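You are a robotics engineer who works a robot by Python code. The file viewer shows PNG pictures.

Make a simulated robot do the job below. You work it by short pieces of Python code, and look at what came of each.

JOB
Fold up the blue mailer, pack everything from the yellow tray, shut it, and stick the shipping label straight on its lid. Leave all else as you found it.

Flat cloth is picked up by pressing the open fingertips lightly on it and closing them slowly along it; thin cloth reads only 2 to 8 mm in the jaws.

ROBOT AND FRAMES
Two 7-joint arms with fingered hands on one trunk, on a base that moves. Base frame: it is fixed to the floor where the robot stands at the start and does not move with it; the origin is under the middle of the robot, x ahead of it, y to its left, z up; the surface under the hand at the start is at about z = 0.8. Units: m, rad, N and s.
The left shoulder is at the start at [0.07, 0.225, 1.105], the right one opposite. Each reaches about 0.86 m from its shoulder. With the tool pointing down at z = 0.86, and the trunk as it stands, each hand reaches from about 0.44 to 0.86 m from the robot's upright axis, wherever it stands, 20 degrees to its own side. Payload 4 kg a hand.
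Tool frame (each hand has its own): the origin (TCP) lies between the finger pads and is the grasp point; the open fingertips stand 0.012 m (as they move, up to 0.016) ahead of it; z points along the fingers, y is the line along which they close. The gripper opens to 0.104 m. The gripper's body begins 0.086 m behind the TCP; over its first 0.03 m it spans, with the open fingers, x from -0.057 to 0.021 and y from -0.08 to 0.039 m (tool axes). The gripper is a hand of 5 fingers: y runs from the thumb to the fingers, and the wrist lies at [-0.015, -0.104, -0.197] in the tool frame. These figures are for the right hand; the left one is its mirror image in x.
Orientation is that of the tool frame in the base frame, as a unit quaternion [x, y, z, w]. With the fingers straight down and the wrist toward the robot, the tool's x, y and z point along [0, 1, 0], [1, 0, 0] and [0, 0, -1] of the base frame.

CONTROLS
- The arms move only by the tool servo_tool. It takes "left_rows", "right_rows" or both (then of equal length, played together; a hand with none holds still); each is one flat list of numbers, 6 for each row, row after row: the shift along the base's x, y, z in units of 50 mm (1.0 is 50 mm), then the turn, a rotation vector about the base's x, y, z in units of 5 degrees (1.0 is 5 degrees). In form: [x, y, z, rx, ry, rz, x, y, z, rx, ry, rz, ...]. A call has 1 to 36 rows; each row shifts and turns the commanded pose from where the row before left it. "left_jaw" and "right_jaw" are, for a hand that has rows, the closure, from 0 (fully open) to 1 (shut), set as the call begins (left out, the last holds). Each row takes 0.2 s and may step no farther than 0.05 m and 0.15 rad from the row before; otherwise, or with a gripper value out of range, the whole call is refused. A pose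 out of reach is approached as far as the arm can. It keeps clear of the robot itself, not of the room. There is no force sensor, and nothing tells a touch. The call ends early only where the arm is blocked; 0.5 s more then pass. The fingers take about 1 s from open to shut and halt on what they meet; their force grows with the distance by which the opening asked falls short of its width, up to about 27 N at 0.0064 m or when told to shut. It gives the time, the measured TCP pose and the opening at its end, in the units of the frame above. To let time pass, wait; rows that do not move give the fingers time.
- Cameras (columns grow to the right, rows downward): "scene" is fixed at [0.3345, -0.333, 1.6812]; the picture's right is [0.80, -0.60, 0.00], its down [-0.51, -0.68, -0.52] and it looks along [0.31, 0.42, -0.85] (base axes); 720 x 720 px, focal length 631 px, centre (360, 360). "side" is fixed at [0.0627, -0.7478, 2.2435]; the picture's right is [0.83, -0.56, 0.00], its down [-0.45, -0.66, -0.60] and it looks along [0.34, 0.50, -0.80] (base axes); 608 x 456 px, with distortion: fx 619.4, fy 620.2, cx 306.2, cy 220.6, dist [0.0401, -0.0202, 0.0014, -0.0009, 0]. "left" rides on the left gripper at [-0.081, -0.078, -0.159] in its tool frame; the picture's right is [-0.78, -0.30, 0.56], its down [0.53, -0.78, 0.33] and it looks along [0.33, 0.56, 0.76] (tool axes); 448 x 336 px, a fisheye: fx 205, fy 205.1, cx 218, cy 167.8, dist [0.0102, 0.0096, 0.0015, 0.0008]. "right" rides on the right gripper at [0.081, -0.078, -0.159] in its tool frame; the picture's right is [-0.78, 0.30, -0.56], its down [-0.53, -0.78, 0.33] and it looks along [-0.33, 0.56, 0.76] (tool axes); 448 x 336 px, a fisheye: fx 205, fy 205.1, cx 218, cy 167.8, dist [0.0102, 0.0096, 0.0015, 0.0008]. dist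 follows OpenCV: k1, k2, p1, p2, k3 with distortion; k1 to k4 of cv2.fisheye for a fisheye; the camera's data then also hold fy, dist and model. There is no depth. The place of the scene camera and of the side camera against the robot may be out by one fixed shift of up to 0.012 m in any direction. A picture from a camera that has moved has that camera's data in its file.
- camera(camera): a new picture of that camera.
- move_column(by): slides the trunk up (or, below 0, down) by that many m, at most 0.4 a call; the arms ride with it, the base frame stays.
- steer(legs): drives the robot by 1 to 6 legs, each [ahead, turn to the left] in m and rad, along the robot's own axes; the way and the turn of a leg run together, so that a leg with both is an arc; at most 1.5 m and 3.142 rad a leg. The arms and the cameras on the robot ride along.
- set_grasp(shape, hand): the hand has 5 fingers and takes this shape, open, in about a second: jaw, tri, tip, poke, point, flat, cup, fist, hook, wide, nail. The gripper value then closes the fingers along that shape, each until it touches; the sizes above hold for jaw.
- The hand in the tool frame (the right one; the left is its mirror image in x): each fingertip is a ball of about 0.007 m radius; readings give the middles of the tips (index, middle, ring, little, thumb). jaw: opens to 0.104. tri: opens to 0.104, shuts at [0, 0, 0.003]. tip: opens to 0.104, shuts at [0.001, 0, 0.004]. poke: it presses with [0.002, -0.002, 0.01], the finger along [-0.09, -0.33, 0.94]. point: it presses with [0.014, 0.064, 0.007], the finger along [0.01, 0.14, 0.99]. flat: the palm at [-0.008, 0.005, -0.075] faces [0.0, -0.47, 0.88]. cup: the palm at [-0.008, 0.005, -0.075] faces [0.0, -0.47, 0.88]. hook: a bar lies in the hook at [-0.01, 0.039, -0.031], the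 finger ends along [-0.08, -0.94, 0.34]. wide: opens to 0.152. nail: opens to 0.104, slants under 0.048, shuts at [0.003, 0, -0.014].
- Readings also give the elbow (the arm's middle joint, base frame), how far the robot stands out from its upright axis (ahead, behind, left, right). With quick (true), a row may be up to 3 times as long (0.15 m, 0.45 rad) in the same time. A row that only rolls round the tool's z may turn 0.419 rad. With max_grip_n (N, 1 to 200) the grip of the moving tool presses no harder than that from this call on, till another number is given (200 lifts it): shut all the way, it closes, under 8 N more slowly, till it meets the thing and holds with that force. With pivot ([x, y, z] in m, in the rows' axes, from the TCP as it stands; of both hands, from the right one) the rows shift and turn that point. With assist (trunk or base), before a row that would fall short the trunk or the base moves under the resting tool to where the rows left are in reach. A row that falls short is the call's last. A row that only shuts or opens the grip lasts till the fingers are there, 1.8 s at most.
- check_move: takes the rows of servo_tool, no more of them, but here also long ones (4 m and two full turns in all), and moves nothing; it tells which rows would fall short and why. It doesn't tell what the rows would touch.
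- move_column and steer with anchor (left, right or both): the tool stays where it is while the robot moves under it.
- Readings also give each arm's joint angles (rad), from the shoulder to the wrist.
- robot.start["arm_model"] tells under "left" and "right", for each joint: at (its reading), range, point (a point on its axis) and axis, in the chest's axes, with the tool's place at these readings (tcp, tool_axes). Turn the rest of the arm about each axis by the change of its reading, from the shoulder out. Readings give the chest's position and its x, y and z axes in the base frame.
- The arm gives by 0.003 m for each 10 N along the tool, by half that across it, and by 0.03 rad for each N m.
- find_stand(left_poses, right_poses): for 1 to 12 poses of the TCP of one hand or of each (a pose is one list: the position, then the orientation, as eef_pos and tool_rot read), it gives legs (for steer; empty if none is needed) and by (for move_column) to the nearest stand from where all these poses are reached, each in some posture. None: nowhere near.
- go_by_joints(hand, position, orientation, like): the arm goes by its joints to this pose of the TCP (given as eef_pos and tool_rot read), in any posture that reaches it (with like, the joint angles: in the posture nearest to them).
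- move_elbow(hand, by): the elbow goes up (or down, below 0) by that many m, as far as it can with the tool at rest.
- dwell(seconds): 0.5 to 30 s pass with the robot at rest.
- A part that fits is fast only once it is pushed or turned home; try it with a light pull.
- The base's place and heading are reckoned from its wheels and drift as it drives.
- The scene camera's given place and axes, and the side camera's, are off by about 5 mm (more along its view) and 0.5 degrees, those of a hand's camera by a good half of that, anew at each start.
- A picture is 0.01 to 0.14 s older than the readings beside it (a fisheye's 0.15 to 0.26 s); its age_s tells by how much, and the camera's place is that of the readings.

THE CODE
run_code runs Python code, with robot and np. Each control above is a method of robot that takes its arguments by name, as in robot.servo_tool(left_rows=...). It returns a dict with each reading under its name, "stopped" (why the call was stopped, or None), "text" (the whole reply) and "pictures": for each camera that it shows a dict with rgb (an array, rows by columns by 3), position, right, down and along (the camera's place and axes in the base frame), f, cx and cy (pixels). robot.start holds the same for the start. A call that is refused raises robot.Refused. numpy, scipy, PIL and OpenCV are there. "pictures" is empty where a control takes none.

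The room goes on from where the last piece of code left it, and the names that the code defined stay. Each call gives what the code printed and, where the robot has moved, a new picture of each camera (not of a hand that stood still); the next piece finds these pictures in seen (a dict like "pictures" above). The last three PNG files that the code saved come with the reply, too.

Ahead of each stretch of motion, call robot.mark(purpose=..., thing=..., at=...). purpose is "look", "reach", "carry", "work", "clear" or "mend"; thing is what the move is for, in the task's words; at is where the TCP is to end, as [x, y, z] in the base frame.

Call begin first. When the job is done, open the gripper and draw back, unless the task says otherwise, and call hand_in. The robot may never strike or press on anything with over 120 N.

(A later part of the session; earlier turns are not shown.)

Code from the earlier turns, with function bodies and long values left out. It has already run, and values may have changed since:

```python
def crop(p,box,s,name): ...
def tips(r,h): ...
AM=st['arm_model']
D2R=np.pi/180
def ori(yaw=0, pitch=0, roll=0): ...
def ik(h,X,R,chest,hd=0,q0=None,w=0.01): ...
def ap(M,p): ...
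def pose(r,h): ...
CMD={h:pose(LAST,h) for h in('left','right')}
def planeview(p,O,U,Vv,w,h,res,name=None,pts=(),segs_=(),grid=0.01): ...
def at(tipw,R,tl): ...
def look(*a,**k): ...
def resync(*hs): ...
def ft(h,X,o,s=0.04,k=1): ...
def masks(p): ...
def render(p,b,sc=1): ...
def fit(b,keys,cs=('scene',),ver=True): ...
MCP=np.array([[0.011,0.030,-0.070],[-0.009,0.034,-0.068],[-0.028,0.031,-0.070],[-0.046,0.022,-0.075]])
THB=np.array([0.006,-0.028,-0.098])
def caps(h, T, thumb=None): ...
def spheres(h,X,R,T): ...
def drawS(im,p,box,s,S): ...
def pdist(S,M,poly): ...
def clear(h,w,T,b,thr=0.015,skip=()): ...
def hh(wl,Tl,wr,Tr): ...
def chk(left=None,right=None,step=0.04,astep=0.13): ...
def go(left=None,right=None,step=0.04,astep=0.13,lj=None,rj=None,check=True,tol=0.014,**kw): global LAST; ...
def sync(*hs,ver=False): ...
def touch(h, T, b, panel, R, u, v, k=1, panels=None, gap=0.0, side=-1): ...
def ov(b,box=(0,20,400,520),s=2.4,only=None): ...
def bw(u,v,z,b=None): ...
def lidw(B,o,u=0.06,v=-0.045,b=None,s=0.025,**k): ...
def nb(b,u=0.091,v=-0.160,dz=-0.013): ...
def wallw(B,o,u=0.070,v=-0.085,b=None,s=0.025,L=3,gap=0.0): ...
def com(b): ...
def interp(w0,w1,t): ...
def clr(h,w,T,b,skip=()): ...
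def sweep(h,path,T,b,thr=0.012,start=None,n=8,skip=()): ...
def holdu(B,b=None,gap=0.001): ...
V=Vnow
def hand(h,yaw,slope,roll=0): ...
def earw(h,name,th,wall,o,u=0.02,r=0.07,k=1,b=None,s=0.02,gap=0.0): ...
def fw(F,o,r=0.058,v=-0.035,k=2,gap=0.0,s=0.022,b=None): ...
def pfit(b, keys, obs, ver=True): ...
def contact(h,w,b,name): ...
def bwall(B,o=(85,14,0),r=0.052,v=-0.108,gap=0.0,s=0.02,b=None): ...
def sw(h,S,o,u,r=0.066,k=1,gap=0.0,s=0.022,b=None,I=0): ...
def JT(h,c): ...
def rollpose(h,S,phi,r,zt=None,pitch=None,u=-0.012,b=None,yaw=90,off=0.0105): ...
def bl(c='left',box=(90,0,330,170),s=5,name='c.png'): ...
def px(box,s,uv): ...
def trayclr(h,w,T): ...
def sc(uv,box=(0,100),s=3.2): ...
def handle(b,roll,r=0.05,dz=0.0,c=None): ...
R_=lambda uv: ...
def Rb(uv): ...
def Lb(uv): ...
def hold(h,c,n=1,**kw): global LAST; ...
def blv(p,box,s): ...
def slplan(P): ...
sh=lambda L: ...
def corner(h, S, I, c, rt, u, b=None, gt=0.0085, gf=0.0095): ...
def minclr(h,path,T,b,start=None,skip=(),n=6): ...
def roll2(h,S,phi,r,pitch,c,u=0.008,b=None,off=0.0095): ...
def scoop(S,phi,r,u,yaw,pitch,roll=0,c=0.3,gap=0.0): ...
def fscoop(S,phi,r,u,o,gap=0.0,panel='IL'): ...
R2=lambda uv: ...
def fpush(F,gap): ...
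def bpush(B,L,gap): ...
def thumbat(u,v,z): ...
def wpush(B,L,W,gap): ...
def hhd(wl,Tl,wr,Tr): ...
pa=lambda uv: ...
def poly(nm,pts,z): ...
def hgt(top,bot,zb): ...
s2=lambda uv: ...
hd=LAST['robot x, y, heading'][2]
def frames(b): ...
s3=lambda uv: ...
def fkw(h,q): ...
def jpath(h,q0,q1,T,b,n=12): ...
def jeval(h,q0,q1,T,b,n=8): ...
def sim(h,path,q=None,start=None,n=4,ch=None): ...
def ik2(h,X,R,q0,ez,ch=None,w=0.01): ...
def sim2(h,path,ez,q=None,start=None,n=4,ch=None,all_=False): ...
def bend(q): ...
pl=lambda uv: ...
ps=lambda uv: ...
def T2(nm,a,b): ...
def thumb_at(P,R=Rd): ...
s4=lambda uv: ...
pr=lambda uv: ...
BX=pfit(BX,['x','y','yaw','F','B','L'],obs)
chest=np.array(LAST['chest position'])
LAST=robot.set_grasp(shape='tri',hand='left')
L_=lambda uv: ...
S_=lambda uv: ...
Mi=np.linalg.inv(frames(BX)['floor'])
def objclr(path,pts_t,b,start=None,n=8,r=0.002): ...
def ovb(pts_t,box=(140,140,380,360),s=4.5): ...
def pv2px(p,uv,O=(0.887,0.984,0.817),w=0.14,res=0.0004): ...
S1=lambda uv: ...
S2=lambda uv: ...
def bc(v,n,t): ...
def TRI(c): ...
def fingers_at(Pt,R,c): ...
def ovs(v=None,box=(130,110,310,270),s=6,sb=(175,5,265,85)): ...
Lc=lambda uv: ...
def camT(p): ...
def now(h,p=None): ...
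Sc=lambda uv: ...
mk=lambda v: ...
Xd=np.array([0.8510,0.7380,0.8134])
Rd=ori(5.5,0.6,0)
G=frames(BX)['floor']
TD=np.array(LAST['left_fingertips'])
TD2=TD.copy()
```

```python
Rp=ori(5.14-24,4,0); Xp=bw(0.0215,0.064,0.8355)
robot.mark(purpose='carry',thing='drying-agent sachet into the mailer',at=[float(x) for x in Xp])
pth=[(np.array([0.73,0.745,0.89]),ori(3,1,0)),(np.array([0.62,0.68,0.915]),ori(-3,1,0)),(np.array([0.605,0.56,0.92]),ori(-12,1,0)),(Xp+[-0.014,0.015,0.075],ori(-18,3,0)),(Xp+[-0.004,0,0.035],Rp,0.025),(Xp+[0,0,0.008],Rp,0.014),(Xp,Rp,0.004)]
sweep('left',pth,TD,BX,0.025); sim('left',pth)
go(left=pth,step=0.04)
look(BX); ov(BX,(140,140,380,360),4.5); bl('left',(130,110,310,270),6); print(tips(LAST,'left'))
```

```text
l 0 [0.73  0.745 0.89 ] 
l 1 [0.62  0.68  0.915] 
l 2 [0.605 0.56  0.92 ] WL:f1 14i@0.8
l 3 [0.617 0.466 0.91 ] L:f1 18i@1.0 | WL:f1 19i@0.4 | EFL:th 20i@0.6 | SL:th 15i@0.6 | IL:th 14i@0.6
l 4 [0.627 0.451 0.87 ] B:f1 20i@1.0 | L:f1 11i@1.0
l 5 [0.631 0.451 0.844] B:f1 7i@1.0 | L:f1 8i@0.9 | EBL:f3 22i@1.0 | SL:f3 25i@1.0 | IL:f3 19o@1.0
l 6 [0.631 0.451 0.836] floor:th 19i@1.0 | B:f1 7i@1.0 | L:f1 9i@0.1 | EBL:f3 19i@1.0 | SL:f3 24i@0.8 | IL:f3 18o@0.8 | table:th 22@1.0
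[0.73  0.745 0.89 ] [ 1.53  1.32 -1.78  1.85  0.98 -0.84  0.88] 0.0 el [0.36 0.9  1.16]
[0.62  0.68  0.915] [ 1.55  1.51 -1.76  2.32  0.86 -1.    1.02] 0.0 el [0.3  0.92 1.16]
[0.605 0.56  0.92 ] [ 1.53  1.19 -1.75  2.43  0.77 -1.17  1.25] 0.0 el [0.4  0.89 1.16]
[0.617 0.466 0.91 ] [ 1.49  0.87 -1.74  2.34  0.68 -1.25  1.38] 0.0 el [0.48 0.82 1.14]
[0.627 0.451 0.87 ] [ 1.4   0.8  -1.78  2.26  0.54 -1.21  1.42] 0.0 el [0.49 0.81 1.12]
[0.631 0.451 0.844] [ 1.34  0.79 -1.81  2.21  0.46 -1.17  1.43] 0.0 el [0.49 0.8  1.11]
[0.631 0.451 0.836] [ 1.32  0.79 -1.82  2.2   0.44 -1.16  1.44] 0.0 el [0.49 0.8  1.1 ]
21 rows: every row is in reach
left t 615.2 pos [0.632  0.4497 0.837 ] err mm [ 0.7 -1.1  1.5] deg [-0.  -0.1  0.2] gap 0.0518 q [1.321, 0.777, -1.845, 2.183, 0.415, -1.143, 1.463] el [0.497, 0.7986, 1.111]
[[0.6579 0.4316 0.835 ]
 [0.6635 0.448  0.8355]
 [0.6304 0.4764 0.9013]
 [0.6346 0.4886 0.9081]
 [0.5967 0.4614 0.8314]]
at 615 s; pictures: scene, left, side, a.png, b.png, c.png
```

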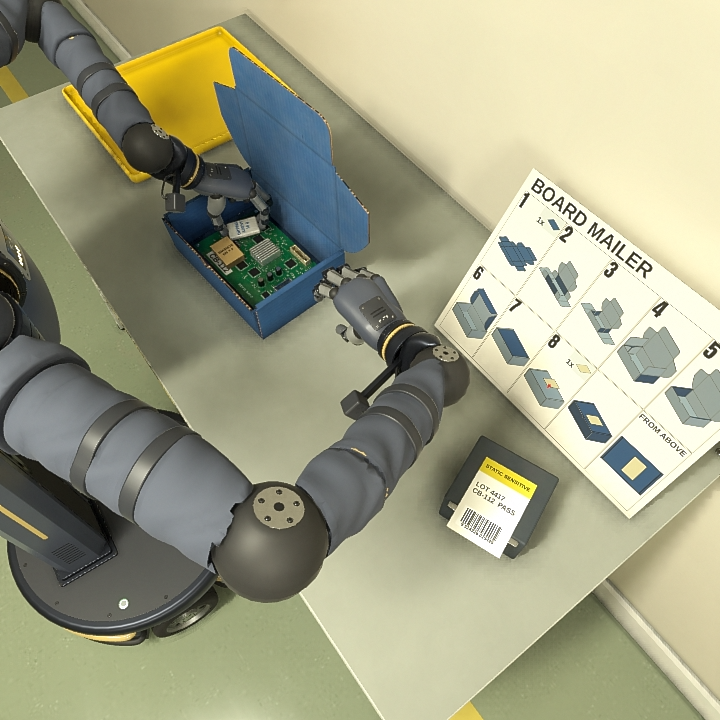

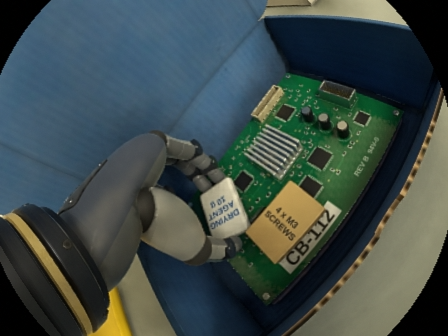

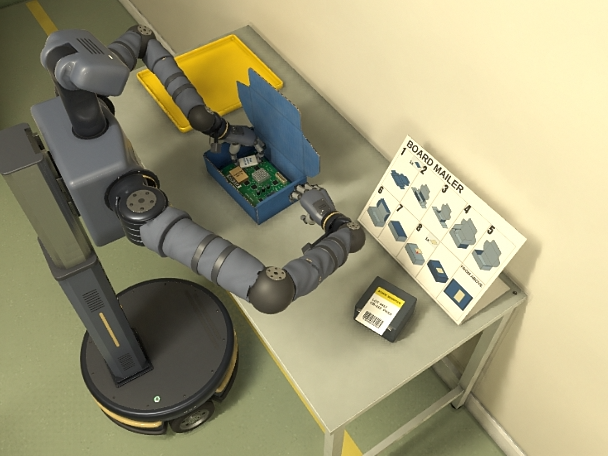

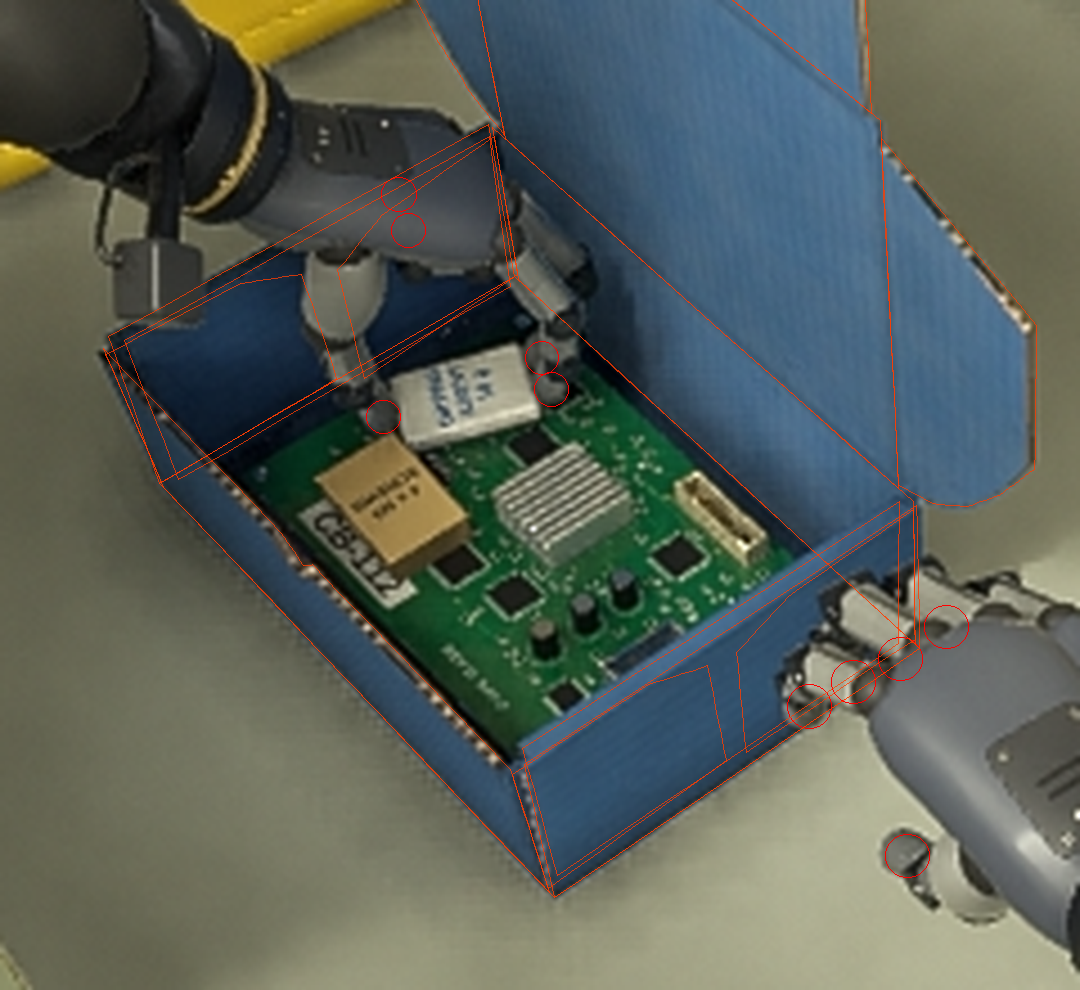

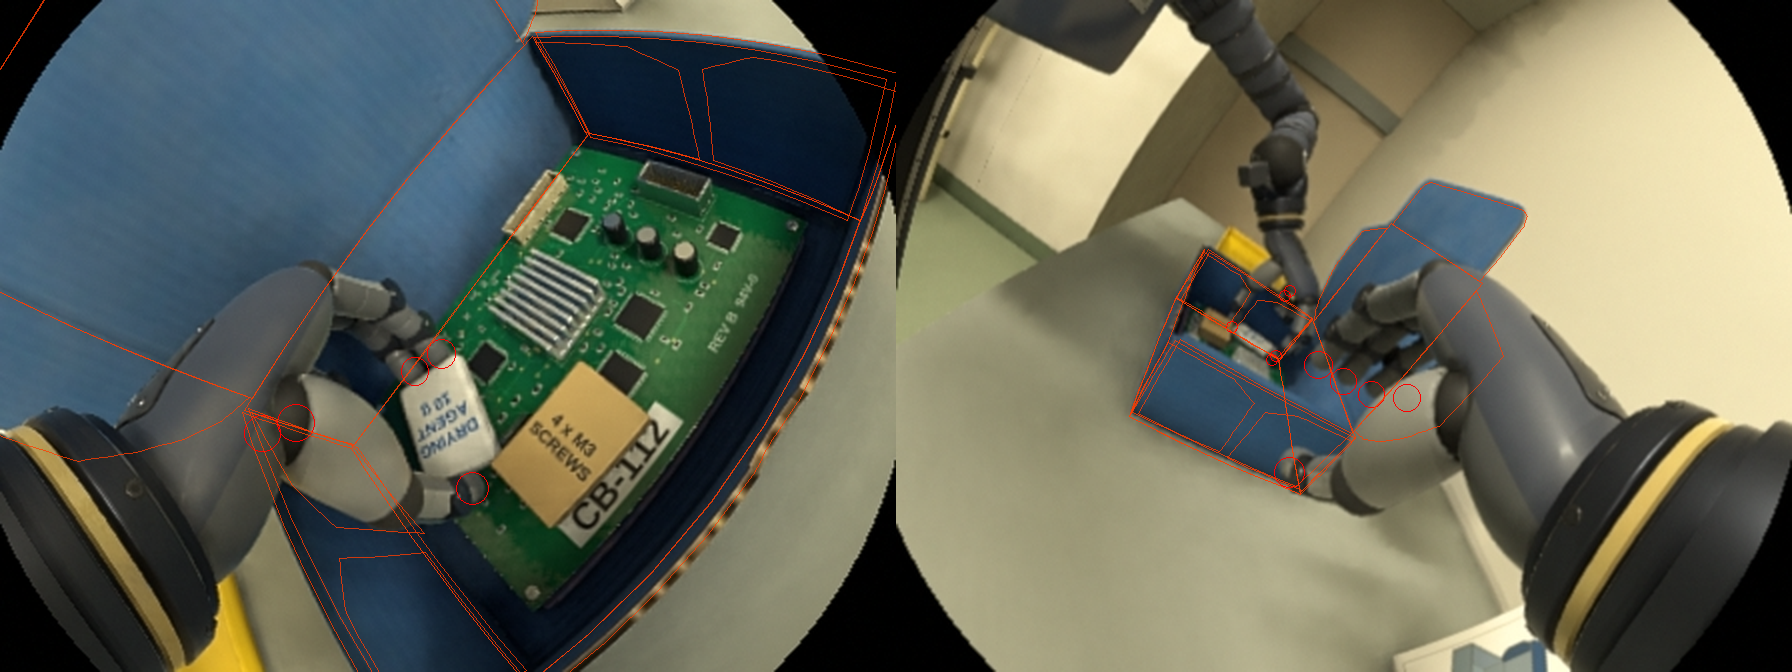

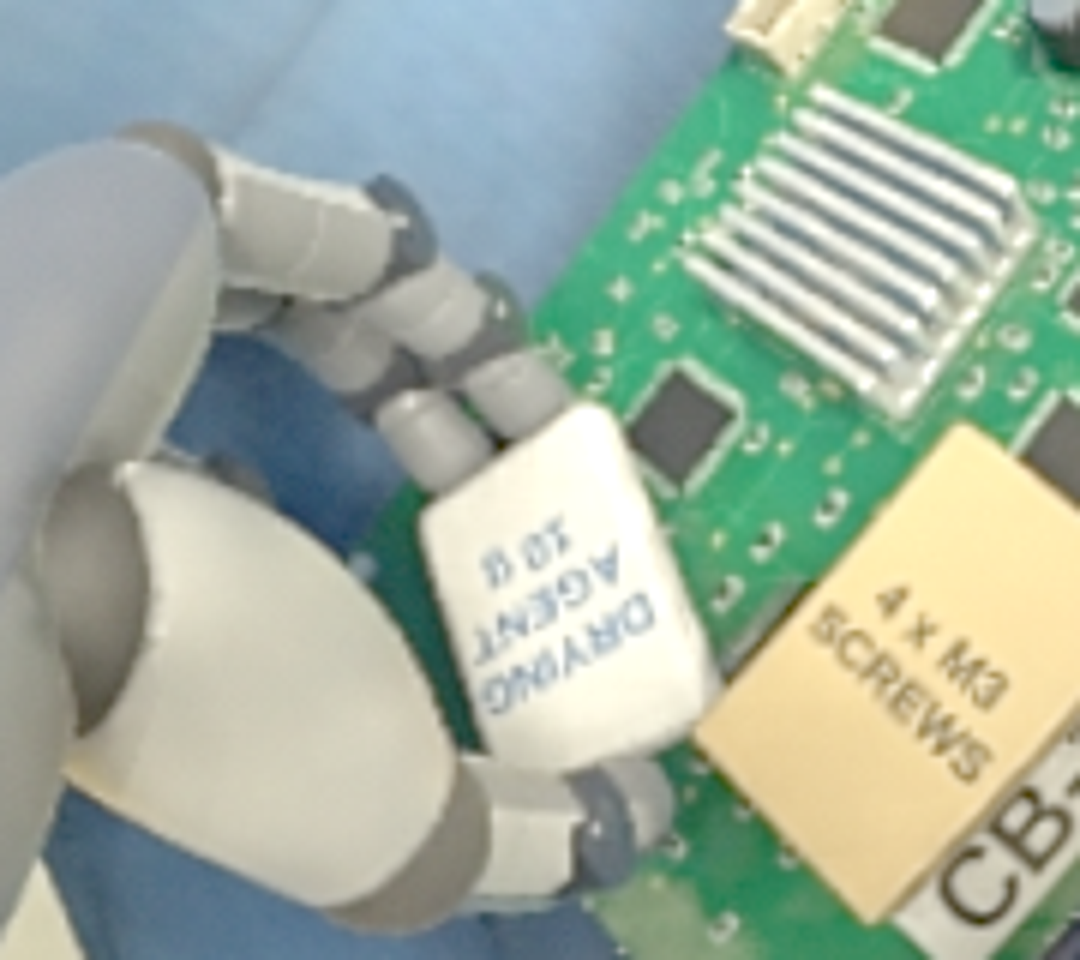

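```python
robot.mark(purpose='clear',thing='drying-agent sachet',at=[0.615,0.47,0.925])
hold('left',0.39,1)
look(BX); bl('left',(130,110,310,270),6)
crop(V['scene'],(430,160,720,520),3.6,'a.png'); crop(V['side'],(350,130,540,330),5.5,'b.png')
```

```text
t 616.7 None [0.6323, 0.4498, 0.8368] 0.0646 [[-0.0093, 0.0348, 0.0042], [0.0095, 0.0356, 0.0039], [0.0248, -0.0054, -0.0648], [0.0377, -0.0049, -0.0716], [0.0003, -0.044, 0.0028]]
at 617 s; pictures: scene, left, side, c.png, a.png, b.png
```

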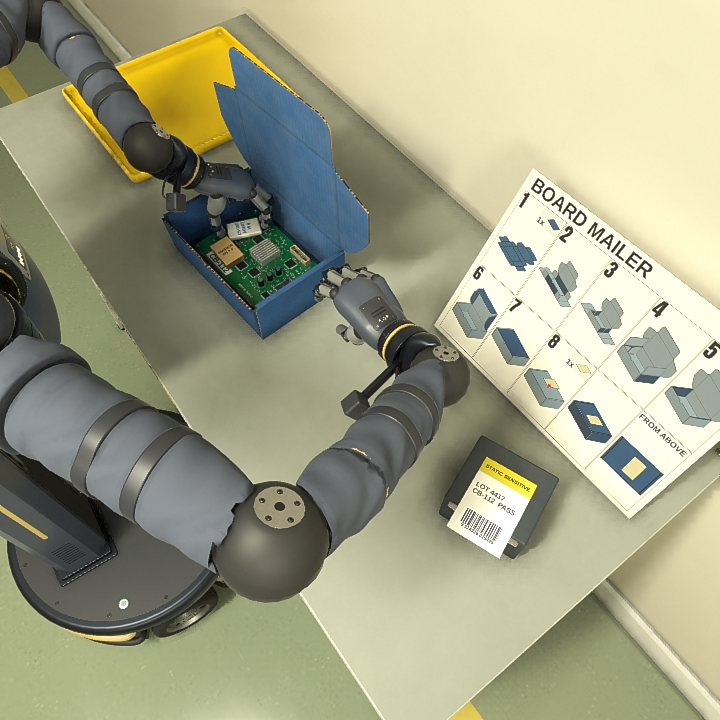

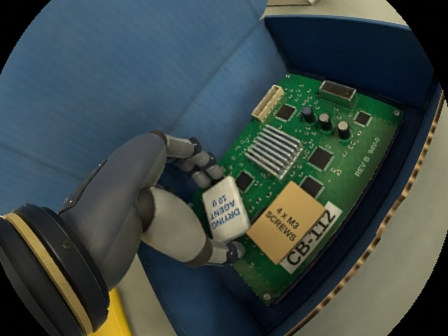

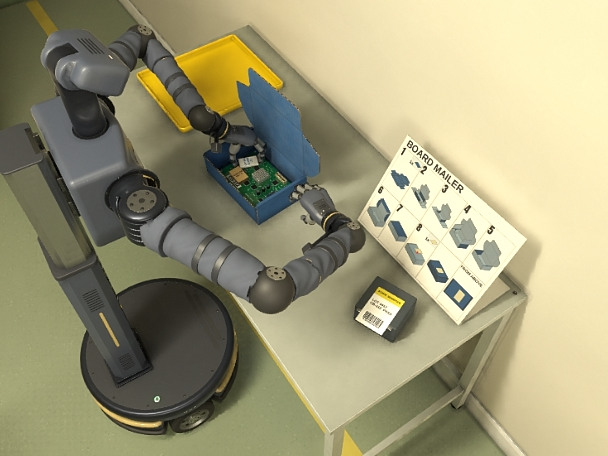

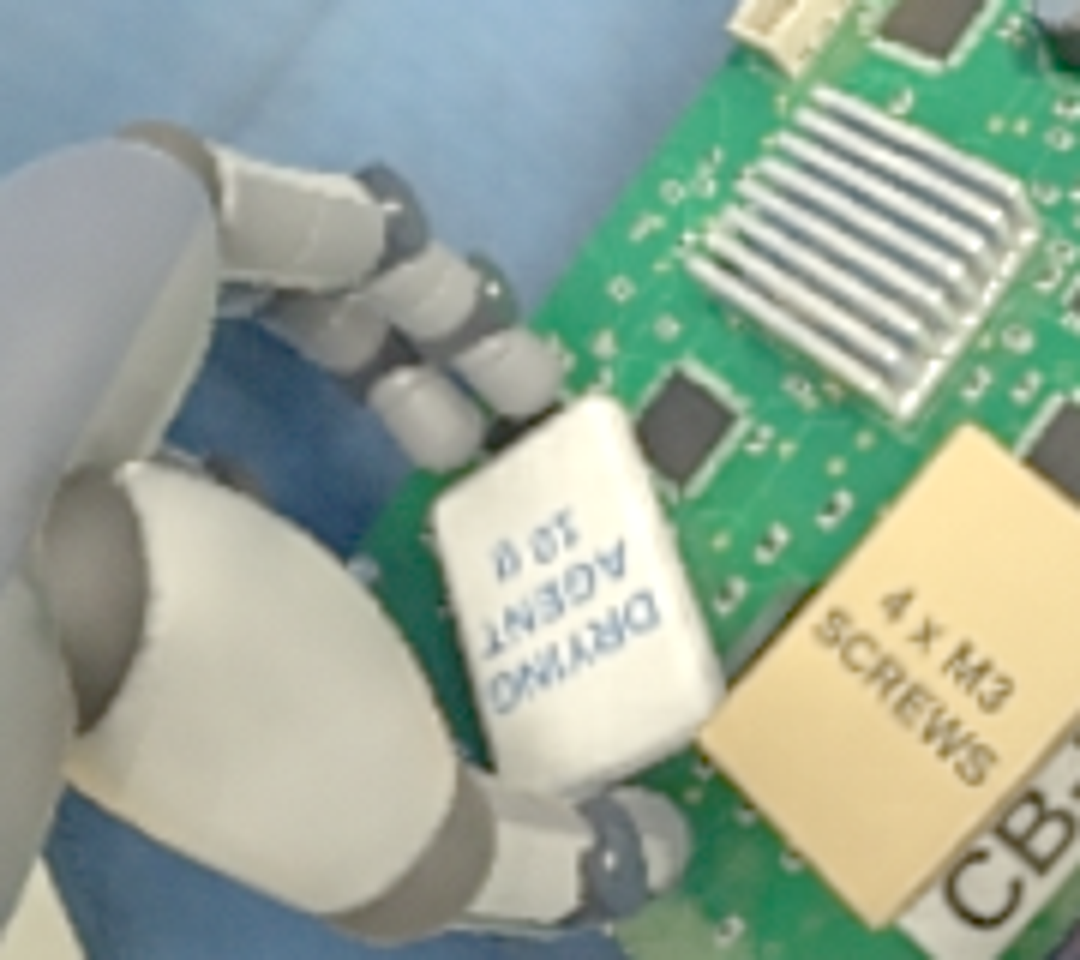

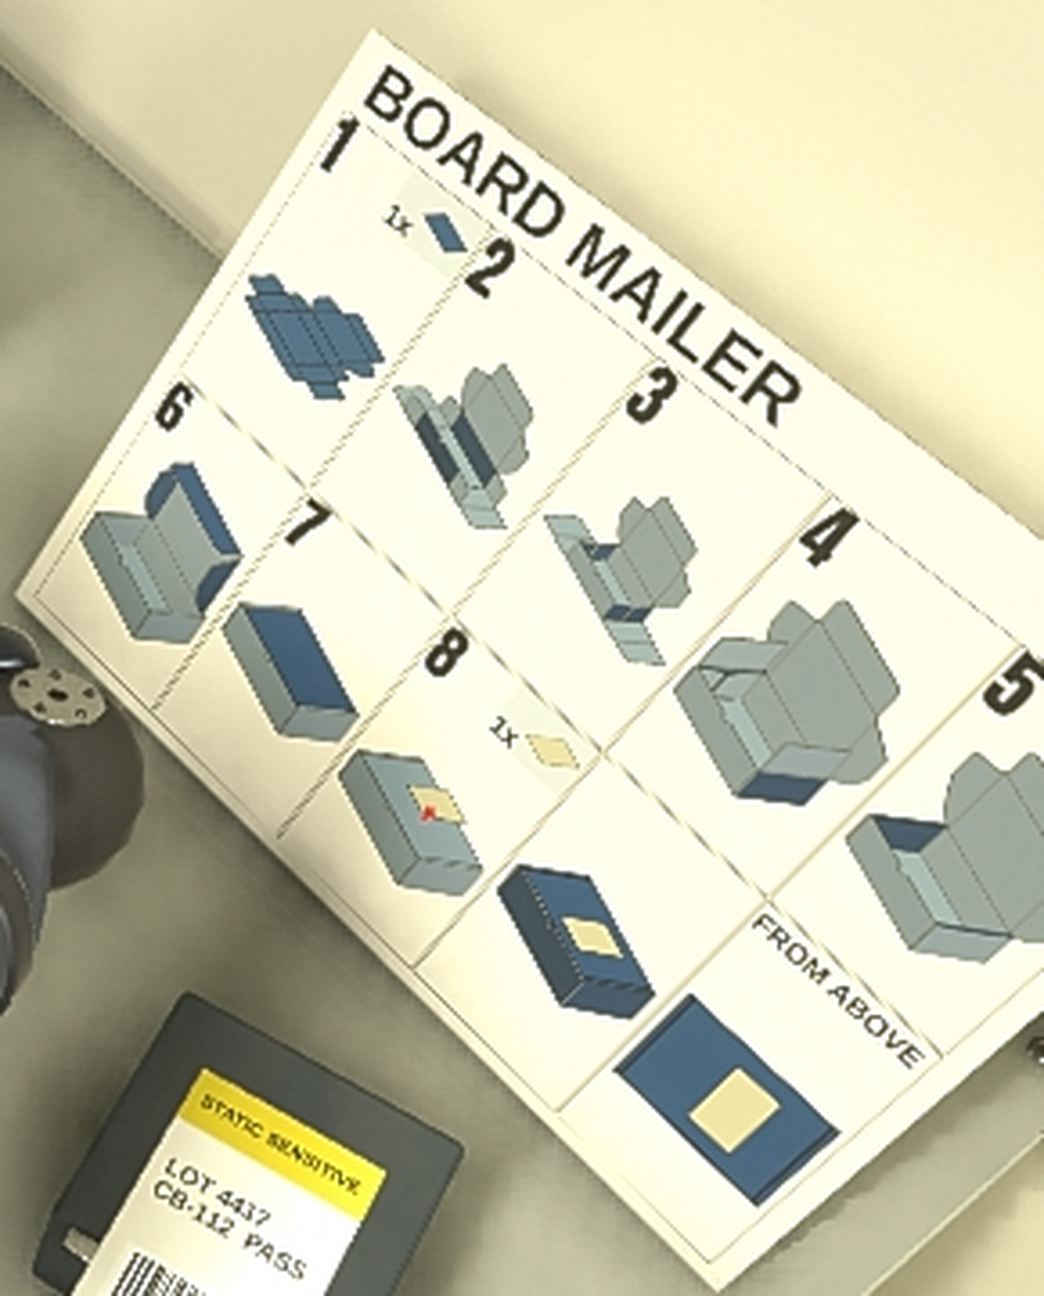

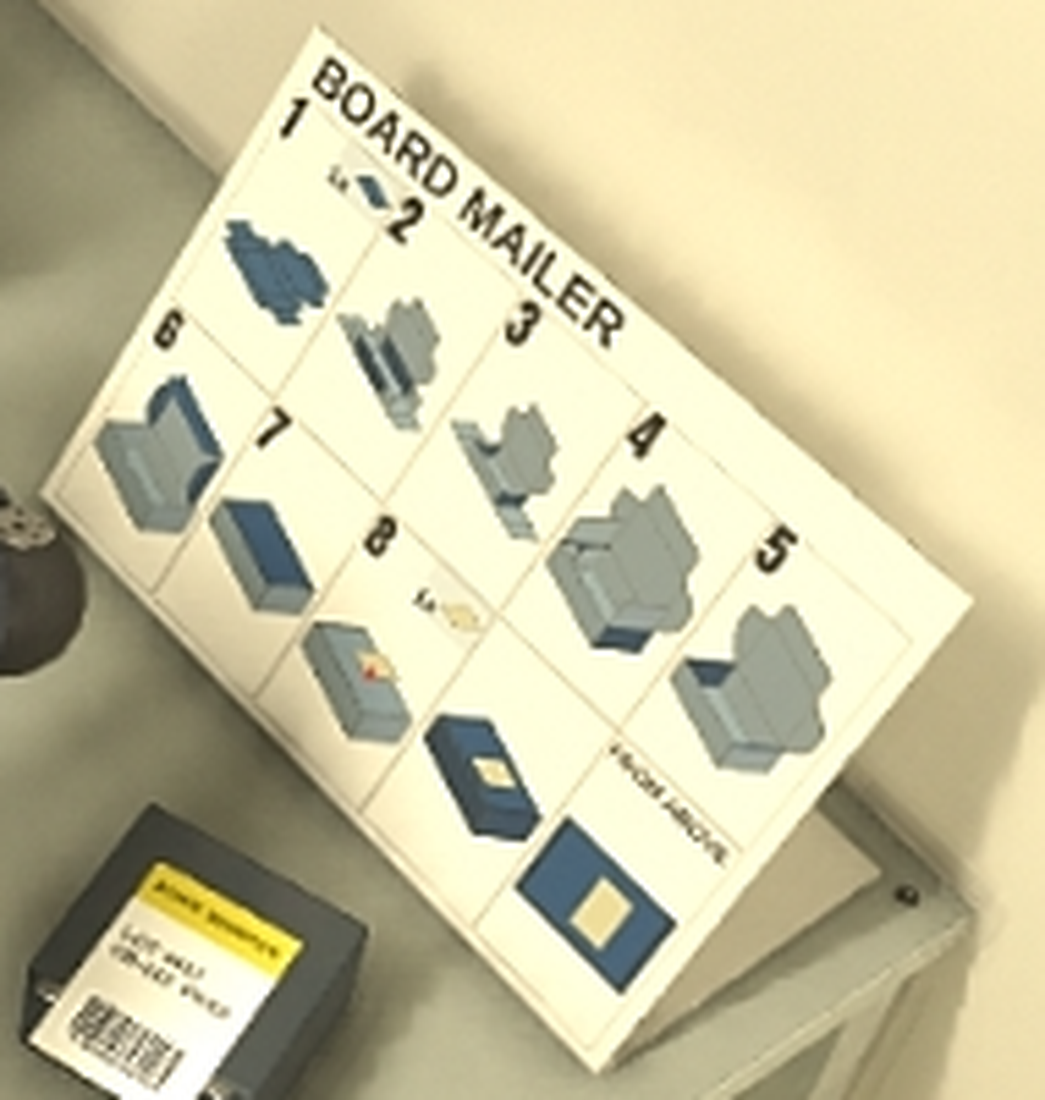

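```python
print(AM['left']['range'],AM['right']['range'])
Gf=frames(BX)['floor']; U_,V_,Z_=Gf[:3,0],Gf[:3,1],Gf[:3,2]
def Rw(h,phi,beta,b=None):
    G=frames(b or BX)['floor']; U,Vv,Z=G[:3,0],G[:3,1],G[:3,2]; sg=1 if h=='left' else -1
    p=phi*D2R; e=np.cos(p)*Vv*sg-np.sin(p)*U; m=np.sin(p)*Vv*sg+np.cos(p)*U
    z=-e*np.cos(beta*D2R)-Z*np.sin(beta*D2R); return np.c_[np.cross(m,z),m,z]
def wpt(h,L,W,s,w,off=0,b=None):
    k='WL' if h=='left' else 'WR'; bb=dict(b or BX,L=L); bb[k]=W
    return ap(frames(bb)[k],(s,w if h=='left' else -w,-off))
print(wpt('left',0,0,0.11,0.058),wpt('left',0,0,0.11,0.058,0.01),wpt('left',0,90,0.11,0.058),wpt('left',45,90,0.11,0.058))
for beta in(15,30,45,60):
    print('beta',beta)
    pth=[(np.array([0.60,0.56,0.96]),ori(-10,5,-20))]+[(wpt('left',0,W,0.11,0.058),Rw('left',ph,beta)) for W,ph in[(0,0),(30,30),(60,55),(95,75)]]+[(wpt('left',45,95,0.11,0.058),Rw('left',75,beta))]
    sim('left',pth)
```

```text
[[-1.15192, 2.96706], [-0.40143, 2.56563], [-2.56563, 2.56563], [0.03491, 2.51327], [-2.86234, 2.86234], [-2.00713, 2.00713], [-3.00197, 3.00197]] [[-1.15192, 2.96706], [-0.40143, 2.56563], [-2.56563, 2.56563], [0.03491, 2.51327], [-2.86234, 2.86234], [-2.00713, 2.00713], [-3.00197, 3.00197]]
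[0.691  0.5736 0.9943] [0.701  0.5745 0.9942] [0.6385 0.5106 0.995 ] [0.577  0.5051 0.9225]
beta 15
[0.6  0.56 0.96] [ 1.54  1.44 -1.7   2.44  0.95 -0.81  1.23] 0.0 el [0.32 0.92 1.16]
[0.691 0.574 0.994] [ 0.45  1.36 -0.77  1.97  2.8  -0.22 -0.17] 0.0 el [0.31 0.91 1.1 ]
[0.663 0.563 0.995] [ 0.11  1.34 -0.6   2.41  2.79  0.7  -0.2 ] 0.0 el [0.29 0.91 1.08]
[0.644 0.54  0.995] [-0.04  0.57 -0.53  2.49  2.5   1.26 -0.77] 10.5 el [0.26 0.76 0.88]
[0.639 0.506 0.995] [ 0.01  0.1  -0.71  2.37  2.    1.53 -0.93] 5.1 el [0.26 0.61 0.84]
[0.578 0.5   0.923] [-0.23  0.23 -0.84  2.33  1.81  1.49 -0.62] 0.0 el [0.19 0.66 0.85]
beta 30
[0.6  0.56 0.96] [ 1.54  1.44 -1.7   2.44  0.95 -0.81  1.23] 0.0 el [0.32 0.92 1.16]
[0.691 0.574 0.994] [ 1.38  1.43 -1.65  2.04  1.85 -0.2   0.78] 0.0 el [0.32 0.91 1.15]
[0.663 0.563 0.995] [ 0.92  1.41 -1.27  2.46  0.09 -0.87  2.63] 0.0 el [0.32 0.91 1.13]
[0.644 0.54  0.995] [ 1.26  0.91 -1.69  2.49  0.03 -1.84  2.98] 25.2 el [0.46 0.83 1.1 ]
[0.639 0.506 0.995] [ 0.3   0.17 -0.79  2.4  -0.89 -1.99  2.02] 19.1 el [0.36 0.63 0.86]
[0.578 0.5   0.923] [ 0.05  0.29 -0.97  2.41 -1.05 -1.91  2.28] 0.0 el [0.28 0.67 0.85]
beta 45
[0.6  0.56 0.96] [ 1.54  1.44 -1.7   2.44  0.95 -0.81  1.23] 0.0 el [0.32 0.92 1.16]
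[0.691 0.574 0.994] [ 1.53  1.4  -1.67  2.11  1.32 -0.49  1.23] 0.0 el [0.34 0.91 1.16]
[0.663 0.563 0.995] [ 1.41  1.33 -1.59  2.46  0.48 -1.1   2.35] 0.0 el [0.36 0.9  1.15]
[0.644 0.54  0.995] [ 1.45  0.89 -1.63  2.49  0.49 -1.88  2.85] 10.9 el [0.48 0.83 1.14]
[0.639 0.506 0.995] [ 1.43  0.77 -1.55  2.4   0.62 -1.99  2.98] 25.2 el [0.5  0.8  1.13]
[0.578 0.5   0.923] [ 0.93  0.8  -1.51  2.49  0.1  -1.99  2.98] 37.6 el [0.45 0.81 1.02]
beta 60
[0.6  0.56 0.96] [ 1.54  1.44 -1.7   2.44  0.95 -0.81  1.23] 0.0 el [0.32 0.92 1.16]
[0.691 0.574 0.994] [ 1.6   1.31 -1.64  2.14  1.17 -0.8   1.31] 0.0 el [0.36 0.9  1.17]
[0.663 0.563 0.995] [ 1.57  1.18 -1.61  2.41  0.75 -1.36  2.16] 0.0 el [0.4  0.88 1.17]
[0.644 0.54  0.995] [ 1.55  0.84 -1.59  2.42  0.8  -1.92  2.72] 0.0 el [0.49 0.82 1.16]
[0.639 0.506 0.995] [ 1.69  0.64 -1.67  2.23  1.08 -1.99  2.98] 17.3 el [0.53 0.76 1.2 ]
[0.578 0.5   0.923] [ 1.31  0.75 -1.59  2.41  0.77 -1.99  2.98] 30.2 el [0.5  0.79 1.1 ]
at 617 s; pictures: none, as the robot has not moved
```

```python
def JAW(h,c):
    a=np.array([[0.006,0.059,0.003],[-0.011,0.059,0.004],[-0.028,0.06,0],[-0.043,0.057,-0.019],[0,-0.06,0.002]]); b=np.array([[0.006,0.007,0.004],[-0.011,0.007,0.004],[-0.027,0.008,0],[-0.042,0.01,-0.012],[0,-0.008,0.003]])
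    T=a*(1-c)+b*c
    return T if h=='right' else T*[-1,1,1]
def wpose(h,L,W,phi,beta,T,s=0.115,w=0.057,off=0.0085,b=None):
    R=Rw(h,phi,beta,b); return (wpt(h,L,W,s,w,off,b)-R@np.array(T)[:2].mean(0),R)
def simq(h,path,ch,q,start,n=4):
    out=[]; w0=start; q=np.array(q)
    for w in path:
        em=0
        for t in np.linspace(0,1,n+1)[1:]:
            ww=interp(w0,w,t); q,e1,e2,el=ik(h,ww[0],ww[1],ch,hd,q); em=max(em,e1)
        out.append((q,em,el)); w0=w
    return out
for back,upz in [(0,0.1),(0,0.15),(0.1,0),(0.1,0.08),(0.06,0.08)]:
    ch=chest+[-back,0,upz]
    for beta in (30,40):
        for h,T in(('left',TRI(0.8)),('right',JAW('right',0.7))):
            pth=[wpose(h,L,W,ph,beta,T) for L,W,ph in[(0,0,10),(0,55,35),(0,97,35),(45,95,30)]]
            if h=='left': pth=[(np.array([0.60,0.58,0.97]),ori(-10,5,-20))]+pth
            o=simq(h,pth,ch,LAST[h+'_joint angles'],CMD[h])[-4:]
            print(back,upz,beta,h,' | '.join('%s %.0f'%(np.round(q[2:],1),e*1e3) for q,e,el in o))
```

```text
0 0.1 30 left [-1.2  2.1 -0.1 -0.2  2.6] 0 | [-1.1  2.4 -0.3 -1.   2.8] 0 | [-1.2  2.4 -0.4 -1.2  2.7] 0 | [-1.3  2.4 -0.8 -1.1  2.9] 0
0 0.1 30 right [-1.7  1.8  0.7 -0.   1.8] 0 | [-1.1  2.3 -0.1 -0.8  2.4] 0 | [-1.1  2.3 -0.2 -1.   2.4] 0 | [-1.1  2.3 -0.5 -0.7  2.6] 0
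0 0.1 40 left [-1.6  2.1  0.3 -0.4  2.2] 0 | [-1.5  2.4 -0.1 -1.2  2.7] 0 | [-1.5  2.5 -0.1 -1.4  2.7] 0 | [-1.7  2.4 -0.5 -1.3  2.8] 0
0 0.1 40 right [-1.9  1.9  0.6 -0.2  1.9] 0 | [-1.6  2.3  0.1 -1.   2.5] 0 | [-1.6  2.3  0.  -1.1  2.5] 0 | [-1.7  2.3 -0.3 -1.   2.6] 0
0 0.15 30 left [-1.   2.  -0.2 -0.2  2.6] 0 | [-0.9  2.3 -0.5 -0.9  2.7] 0 | [-0.9  2.3 -0.5 -1.   2.6] 0 | [-1.   2.2 -0.9 -0.9  2.8] 0
0 0.15 30 right [-1.6  1.7  0.8  0.   1.7] 0 | [-0.7  2.1 -0.1 -0.7  2.1] 0 | [-0.8  2.2 -0.2 -0.8  2.1] 0 | [-0.7  2.1 -0.4 -0.5  2.2] 0
0 0.15 40 left [-1.5  2.   0.  -0.3  2.4] 0 | [-1.4  2.3 -0.2 -1.1  2.7] 0 | [-1.4  2.4 -0.3 -1.3  2.6] 0 | [-1.6  2.3 -0.6 -1.2  2.8] 0
0 0.15 40 right [-1.7  1.8  0.6 -0.2  1.8] 0 | [-1.3  2.2 -0.1 -0.9  2.4] 0 | [-1.3  2.2 -0.1 -1.1  2.4] 0 | [-1.4  2.2 -0.4 -0.9  2.5] 0
0.1 0 30 left [-1.6  1.9  1.1 -0.3  1.6] 0 | [-1.2  2.3  0.2 -1.   2.5] 0 | [-1.2  2.3  0.2 -1.2  2.5] 0 | [-1.3  2.4 -0.2 -1.1  2.7] 0
0.1 0 30 right [-2.3  1.6  0.6  0.2  2.4] 0 | [-1.8  2.1  0.2 -0.7  2.7] 0 | [-1.8  2.1  0.2 -0.9  2.8] 0 | [-1.9  2.2 -0.1 -0.8  2.8] 0
0.1 0 40 left [-1.6  1.9  1.1 -0.5  1.5] 0 | [-1.5  2.3  0.4 -1.1  2.4] 0 | [-1.5  2.3  0.4 -1.3  2.5] 0 | [-1.6  2.4  0.1 -1.2  2.6] 0
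0.1 0 40 right [-2.5  1.6  0.5  0.1  2.5] 0 | [-2.2  2.   0.4 -0.7  2.8] 0 | [-2.2  2.1  0.4 -0.8  2.8] 0 | [-2.2  2.2  0.1 -0.9  2.9] 0
0.1 0.08 30 left [-1.4  1.8  0.9 -0.1  1.7] 0 | [-0.9  2.2 -0.  -0.9  2.4] 0 | [-0.9  2.2 -0.1 -1.   2.4] 0 | [-1.   2.2 -0.4 -0.9  2.6] 0
0.1 0.08 30 right [-2.1  1.5  0.6  0.2  2.2] 0 | [-1.4  2.   0.1 -0.7  2.5] 0 | [-1.4  2.   0.  -0.8  2.5] 0 | [-1.4  2.1 -0.3 -0.7  2.7] 0
0.1 0.08 40 left [-1.6  1.8  0.8 -0.3  1.7] 0 | [-1.3  2.2  0.2 -1.1  2.5] 0 | [-1.4  2.2  0.1 -1.2  2.5] 0 | [-1.5  2.3 -0.2 -1.1  2.6] 0
0.1 0.08 40 right [-2.3  1.5  0.6  0.1  2.2] 0 | [-1.9  2.   0.2 -0.8  2.6] 0 | [-1.8  2.   0.2 -0.9  2.6] 0 | [-1.9  2.1 -0.1 -0.9  2.7] 0
0.06 0.08 30 left [-1.3  1.9  0.6 -0.2  2. ] 0 | [-1.   2.3 -0.1 -1.   2.6] 0 | [-1.   2.3 -0.2 -1.1  2.5] 0 | [-1.1  2.3 -0.5 -1.   2.7] 0
0.06 0.08 30 right [-2.   1.6  0.7  0.1  2. ] 0 | [-1.3  2.1  0.  -0.8  2.5] 0 | [-1.4  2.2 -0.  -0.9  2.5] 0 | [-1.4  2.2 -0.4 -0.7  2.7] 0
0.06 0.08 40 left [-1.6  2.   0.7 -0.4  1.9] 0 | [-1.4  2.3  0.1 -1.1  2.5] 0 | [-1.4  2.3  0.1 -1.3  2.6] 0 | [-1.6  2.4 -0.3 -1.2  2.7] 0
0.06 0.08 40 right [-2.2  1.7  0.7 -0.   2.1] 0 | [-1.8  2.1  0.2 -0.9  2.6] 0 | [-1.8  2.2  0.2 -1.   2.6] 0 | [-1.9  2.2 -0.2 -0.9  2.7] 0
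at 617 s; pictures: none, as the robot has not moved
```

```python
def caps(h,T,thumb=None):
    m=np.array([1,1,1.]) if h=='right' else np.array([-1,1,1.]); T=np.array(T); C=[]
    for i in range(4):
        a=MCP[i]*m; b=T[i]; L=[.081,.088,.083,.068][i]; d=np.linalg.norm(b-a); u=(b-a)/d
        n=np.array([0,u[2],-u[1]]); hgt=0.45*np.sqrt(max(L*L-d*d,0)); mid=a+u*d*.5+n*hgt
        C+=[('f%d'%i,a,mid,.009),('f%d'%i,mid,b,.007),('palm',a,np.array([MCP[i][0]*.75-.004,-0.04,-0.108])*m,.013)]
    b=T[4]; a=THB*m; mc=np.array([0.003*m[0],-0.034+0.36*(b[1]+0.008),-0.047]); ip=np.array([0,-0.02+0.77*(b[1]+0.008),-0.016])
    C+=[('th',a,a+(mc-a)*0.7,.016),('th',mc,mc,.011),('th',mc,ip,.0085),('tht',ip,b,.007)]
    C+=[('wrist',np.array([-.015,-.062,-.138])*m,np.array([-.015,-.104,-.197])*m,.042),('cam',np.array([.086,-.086,-.17])*m,np.array([.086,-.086,-.17])*m,.022),('cam',np.array([.086,-.086,-.17])*m,np.array([.01,-.07,-.15])*m,.008)]
    return C
def TRIh(h,c): return TRI(c)*([1,1,1] if h=='left' else [-1,1,1])
BETA=36
def pinchpose(h,L,W,phi,s=0.115,w=0.057,b=None):
    R=Rw(h,phi,BETA,b); return (wpt(h,L,W,s,w,0,b)-R@np.array([0,0,0.004]),R)
chU=chest+[0,0,0.13]
def bstate(L,W,T=0): return dict(BX,L=L,WL=W,WR=W,T=T)
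for h in('left','right'):
    sg=1 if h=='left' else -1
    g=pinchpose(h,1.65,0,6); pre=(g[0]-g[1][:,2]*0.05,g[1])
    if h=='left':
        st=(Xp+[-0.008,0.003,0.16],Rp); app=[(np.array([0.615,0.56,1.01]),ori(-35,15,-15)),(pre[0]+[-0.035,0.005,0],Rw(h,10,BETA+5)),pre,g]
    else:
        st=(CMD[h][0]+[0,0,0.13],CMD[h][1]); app=[(pre[0]+[-0.03,-0.005,0.01],Rw(h,6,BETA)),pre,g]
    sweep(h,app,TRIh(h,0.6),BX,0.02,start=st)
    s1=[pinchpose(h,1.65,W,ph) for W,ph in[(20,15),(40,24),(60,31)]]
    sweep(h,s1,TRIh(h,0.96),[bstate(1.65,W) for W in(0,20,40,60)],0.01,start=g)
    sts=[(1.65,60),(1.65,80),(1.65,96),(15,96),(30,95),(45,93)]
    s2=[wpose(h,L,W,31,BETA,TRIh(h,0.72)) for L,W in sts]
    sweep(h,s2[1:],TRIh(h,0.72),[bstate(*x) for x in sts],0.015,start=s2[0])
    for q,e,el in simq(h,app+s1+s2,chU,LAST[h+'_joint angles'],st): print(np.round(q,2),round(e*1e3,1),np.round(el,2))
```

```text
l 0 [0.615 0.56  1.01 ] L:f1 15i@0.1 | WL:f1 16i@0.6
l 1 [0.644 0.62  1.031] WL:f1 12i@0.4
l 2 [0.679 0.615 1.031] WL:f0 19o@0.5
l 3 [0.687 0.575 1.002] WL:f1 18o@0.6
l 0 [0.668 0.57  1.001] WL:f1 1o@0.1
l 1 [0.651 0.559 1.001] WL:f0 -1o@1.0
l 2 [0.639 0.542 1.001] WL:f0 -3o@1.0
l 0 [0.618 0.519 1.001] WL:f0 -3o@1.0
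l 1 [0.616 0.503 1.   ] WL:f0 -4o@1.0
l 2 [0.592 0.501 0.984] WL:f0 -4o@1.0
l 3 [0.569 0.5   0.959] WL:f0 -4o@0.6
l 4 [0.554 0.5   0.929] WL:f0 -4o@0.2
[ 1.55  1.39 -2.04  2.21  0.89 -0.27  0.76] 0.0 [0.34 0.91 1.29]
[ 1.26  1.55 -1.8   2.18  0.26 -0.23  2.17] 0.0 [0.28 0.92 1.28]
[ 1.33  1.45 -1.86  2.    0.36 -0.05  2.12] 0.0 [0.32 0.92 1.28]
[ 0.93  1.32 -1.49  1.99  0.1  -0.16  2.32] 0.0 [0.34 0.9  1.24]
[ 0.71  1.34 -1.32  2.14 -0.15 -0.42  2.57] 0.0 [0.32 0.91 1.23]
[ 0.64  1.3  -1.31  2.27 -0.24 -0.72  2.67] 0.0 [0.33 0.9  1.21]
[ 0.6   1.21 -1.32  2.34 -0.27 -0.99  2.69] 0.0 [0.34 0.89 1.19]
[ 0.57  1.21 -1.33  2.38 -0.31 -1.02  2.7 ] 0.0 [0.34 0.89 1.19]
[ 0.57  1.15 -1.34  2.4  -0.32 -1.1   2.68] 0.0 [0.34 0.88 1.17]
[ 0.57  1.09 -1.35  2.4  -0.32 -1.15  2.65] 0.0 [0.35 0.87 1.16]
[ 0.49  1.09 -1.39  2.41 -0.44 -1.18  2.69] 0.0 [0.34 0.87 1.15]
[ 0.42  1.07 -1.43  2.39 -0.57 -1.19  2.75] 0.0 [0.33 0.87 1.14]
[ 0.35  1.05 -1.47  2.32 -0.68 -1.17  2.81] 0.0 [0.32 0.87 1.13]
r 0 [0.689 0.165 1.041] 
r 1 [0.719 0.17  1.031] WR:f0 19o@0.4
r 2 [0.72  0.211 1.002] WR:f1 18o@0.6
r 0 [0.7   0.212 1.001] WR:f1 1o@0.1
r 1 [0.681 0.221 1.001] WR:f0 -1o@1.0
r 2 [0.667 0.235 1.001] WR:f0 -3o@1.0
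r 0 [0.642 0.254 1.001] WR:f0 -3o@1.0
r 1 [0.637 0.269 1.   ] WR:f0 -4o@1.0
r 2 [0.613 0.267 0.984] WR:f0 -4o@1.0
r 3 [0.591 0.264 0.959] WR:f0 -4o@0.6
r 4 [0.576 0.261 0.929] WR:f0 -4o@0.2
[ 1.73  1.13 -2.27  1.86  0.43  0.12  2.14] 0.0 [ 0.37 -0.15  1.31]
[ 1.66  1.04 -2.22  1.74  0.45  0.15  2.15] 0.0 [ 0.39 -0.14  1.3 ]
[ 1.42  0.99 -1.99  1.74  0.45  0.04  2.07] 0.0 [ 0.41 -0.13  1.26]
[ 1.1   1.08 -1.62  1.92  0.28 -0.24  2.16] 0.0 [ 0.37 -0.14  1.22]
[ 0.89  1.08 -1.43  2.07  0.06 -0.52  2.35] 0.0 [ 0.35 -0.14  1.19]
[ 0.8   1.03 -1.39  2.17 -0.07 -0.76  2.46] 0.0 [ 0.35 -0.13  1.17]
[ 0.78  1.05 -1.39  2.21 -0.1  -0.79  2.47] 0.0 [ 0.34 -0.14  1.17]
[ 0.76  1.01 -1.4   2.24 -0.13 -0.85  2.47] 0.0 [ 0.35 -0.13  1.16]
[ 0.75  0.96 -1.4   2.25 -0.14 -0.91  2.47] 0.0 [ 0.36 -0.12  1.15]
[ 0.67  0.99 -1.42  2.28 -0.25 -0.91  2.51] 0.0 [ 0.34 -0.13  1.14]
[ 0.58  1.   -1.44  2.27 -0.39 -0.9   2.58] 0.0 [ 0.32 -0.13  1.13]
[ 0.5   0.99 -1.45  2.22 -0.52 -0.87  2.65] 0.0 [ 0.31 -0.13  1.12]
at 617 s; pictures: none, as the robot has not moved
```

```python
robot.mark(purpose='clear',thing='drying-agent sachet',at=[0.618,0.453,0.995])
go(left=[(Xp+[-0.001,0,0.014],Rp,0.007),(Xp+[-0.014,0.002,0.03],Rp,0.02)])
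LAST=robot.move_column(by=0.13); print(LAST['stopped'],LAST['chest position'],LAST['left_eef_pos'],LAST['right_eef_pos'])
for h in('left','right'): CMD[h]=(pose(LAST,h)[0],CMD[h][1])
sync(); print(CMD); chest=np.array(LAST['chest position'])
look(BX); ov(BX,(120,40,390,360),3.4)
```

```text
5 rows: every row is in reach
left t 618.2 pos [0.6177 0.451  0.8664] err mm [ 0.4 -1.8  0.9] deg [0.1 0.1 0.2] gap 0.0635 q [1.372, 0.803, -1.831, 2.274, 0.468, -1.206, 1.466] el [0.4965, 0.8064, 1.1248]
None [0.1662, 0.3725, 1.3109] [0.6164, 0.4501, 0.9952] [0.608, 0.1305, 1.0782]
{'left': (array([0.6172, 0.4521, 0.9961]), array([[ 0.3233,  0.944 ,  0.066 ],
       [ 0.9463, -0.3225, -0.0225],
       [ 0.    ,  0.0698, -0.9976]])), 'right': (array([0.6089, 0.1305, 1.0803]), array([[-1.    ,  0.    ,  0.    ],
       [ 0.    ,  0.766 ,  0.6428],
       [-0.    ,  0.6428, -0.766 ]]))}
at 620 s; pictures: scene, right, left, side, c.png, a.png, b.png
```

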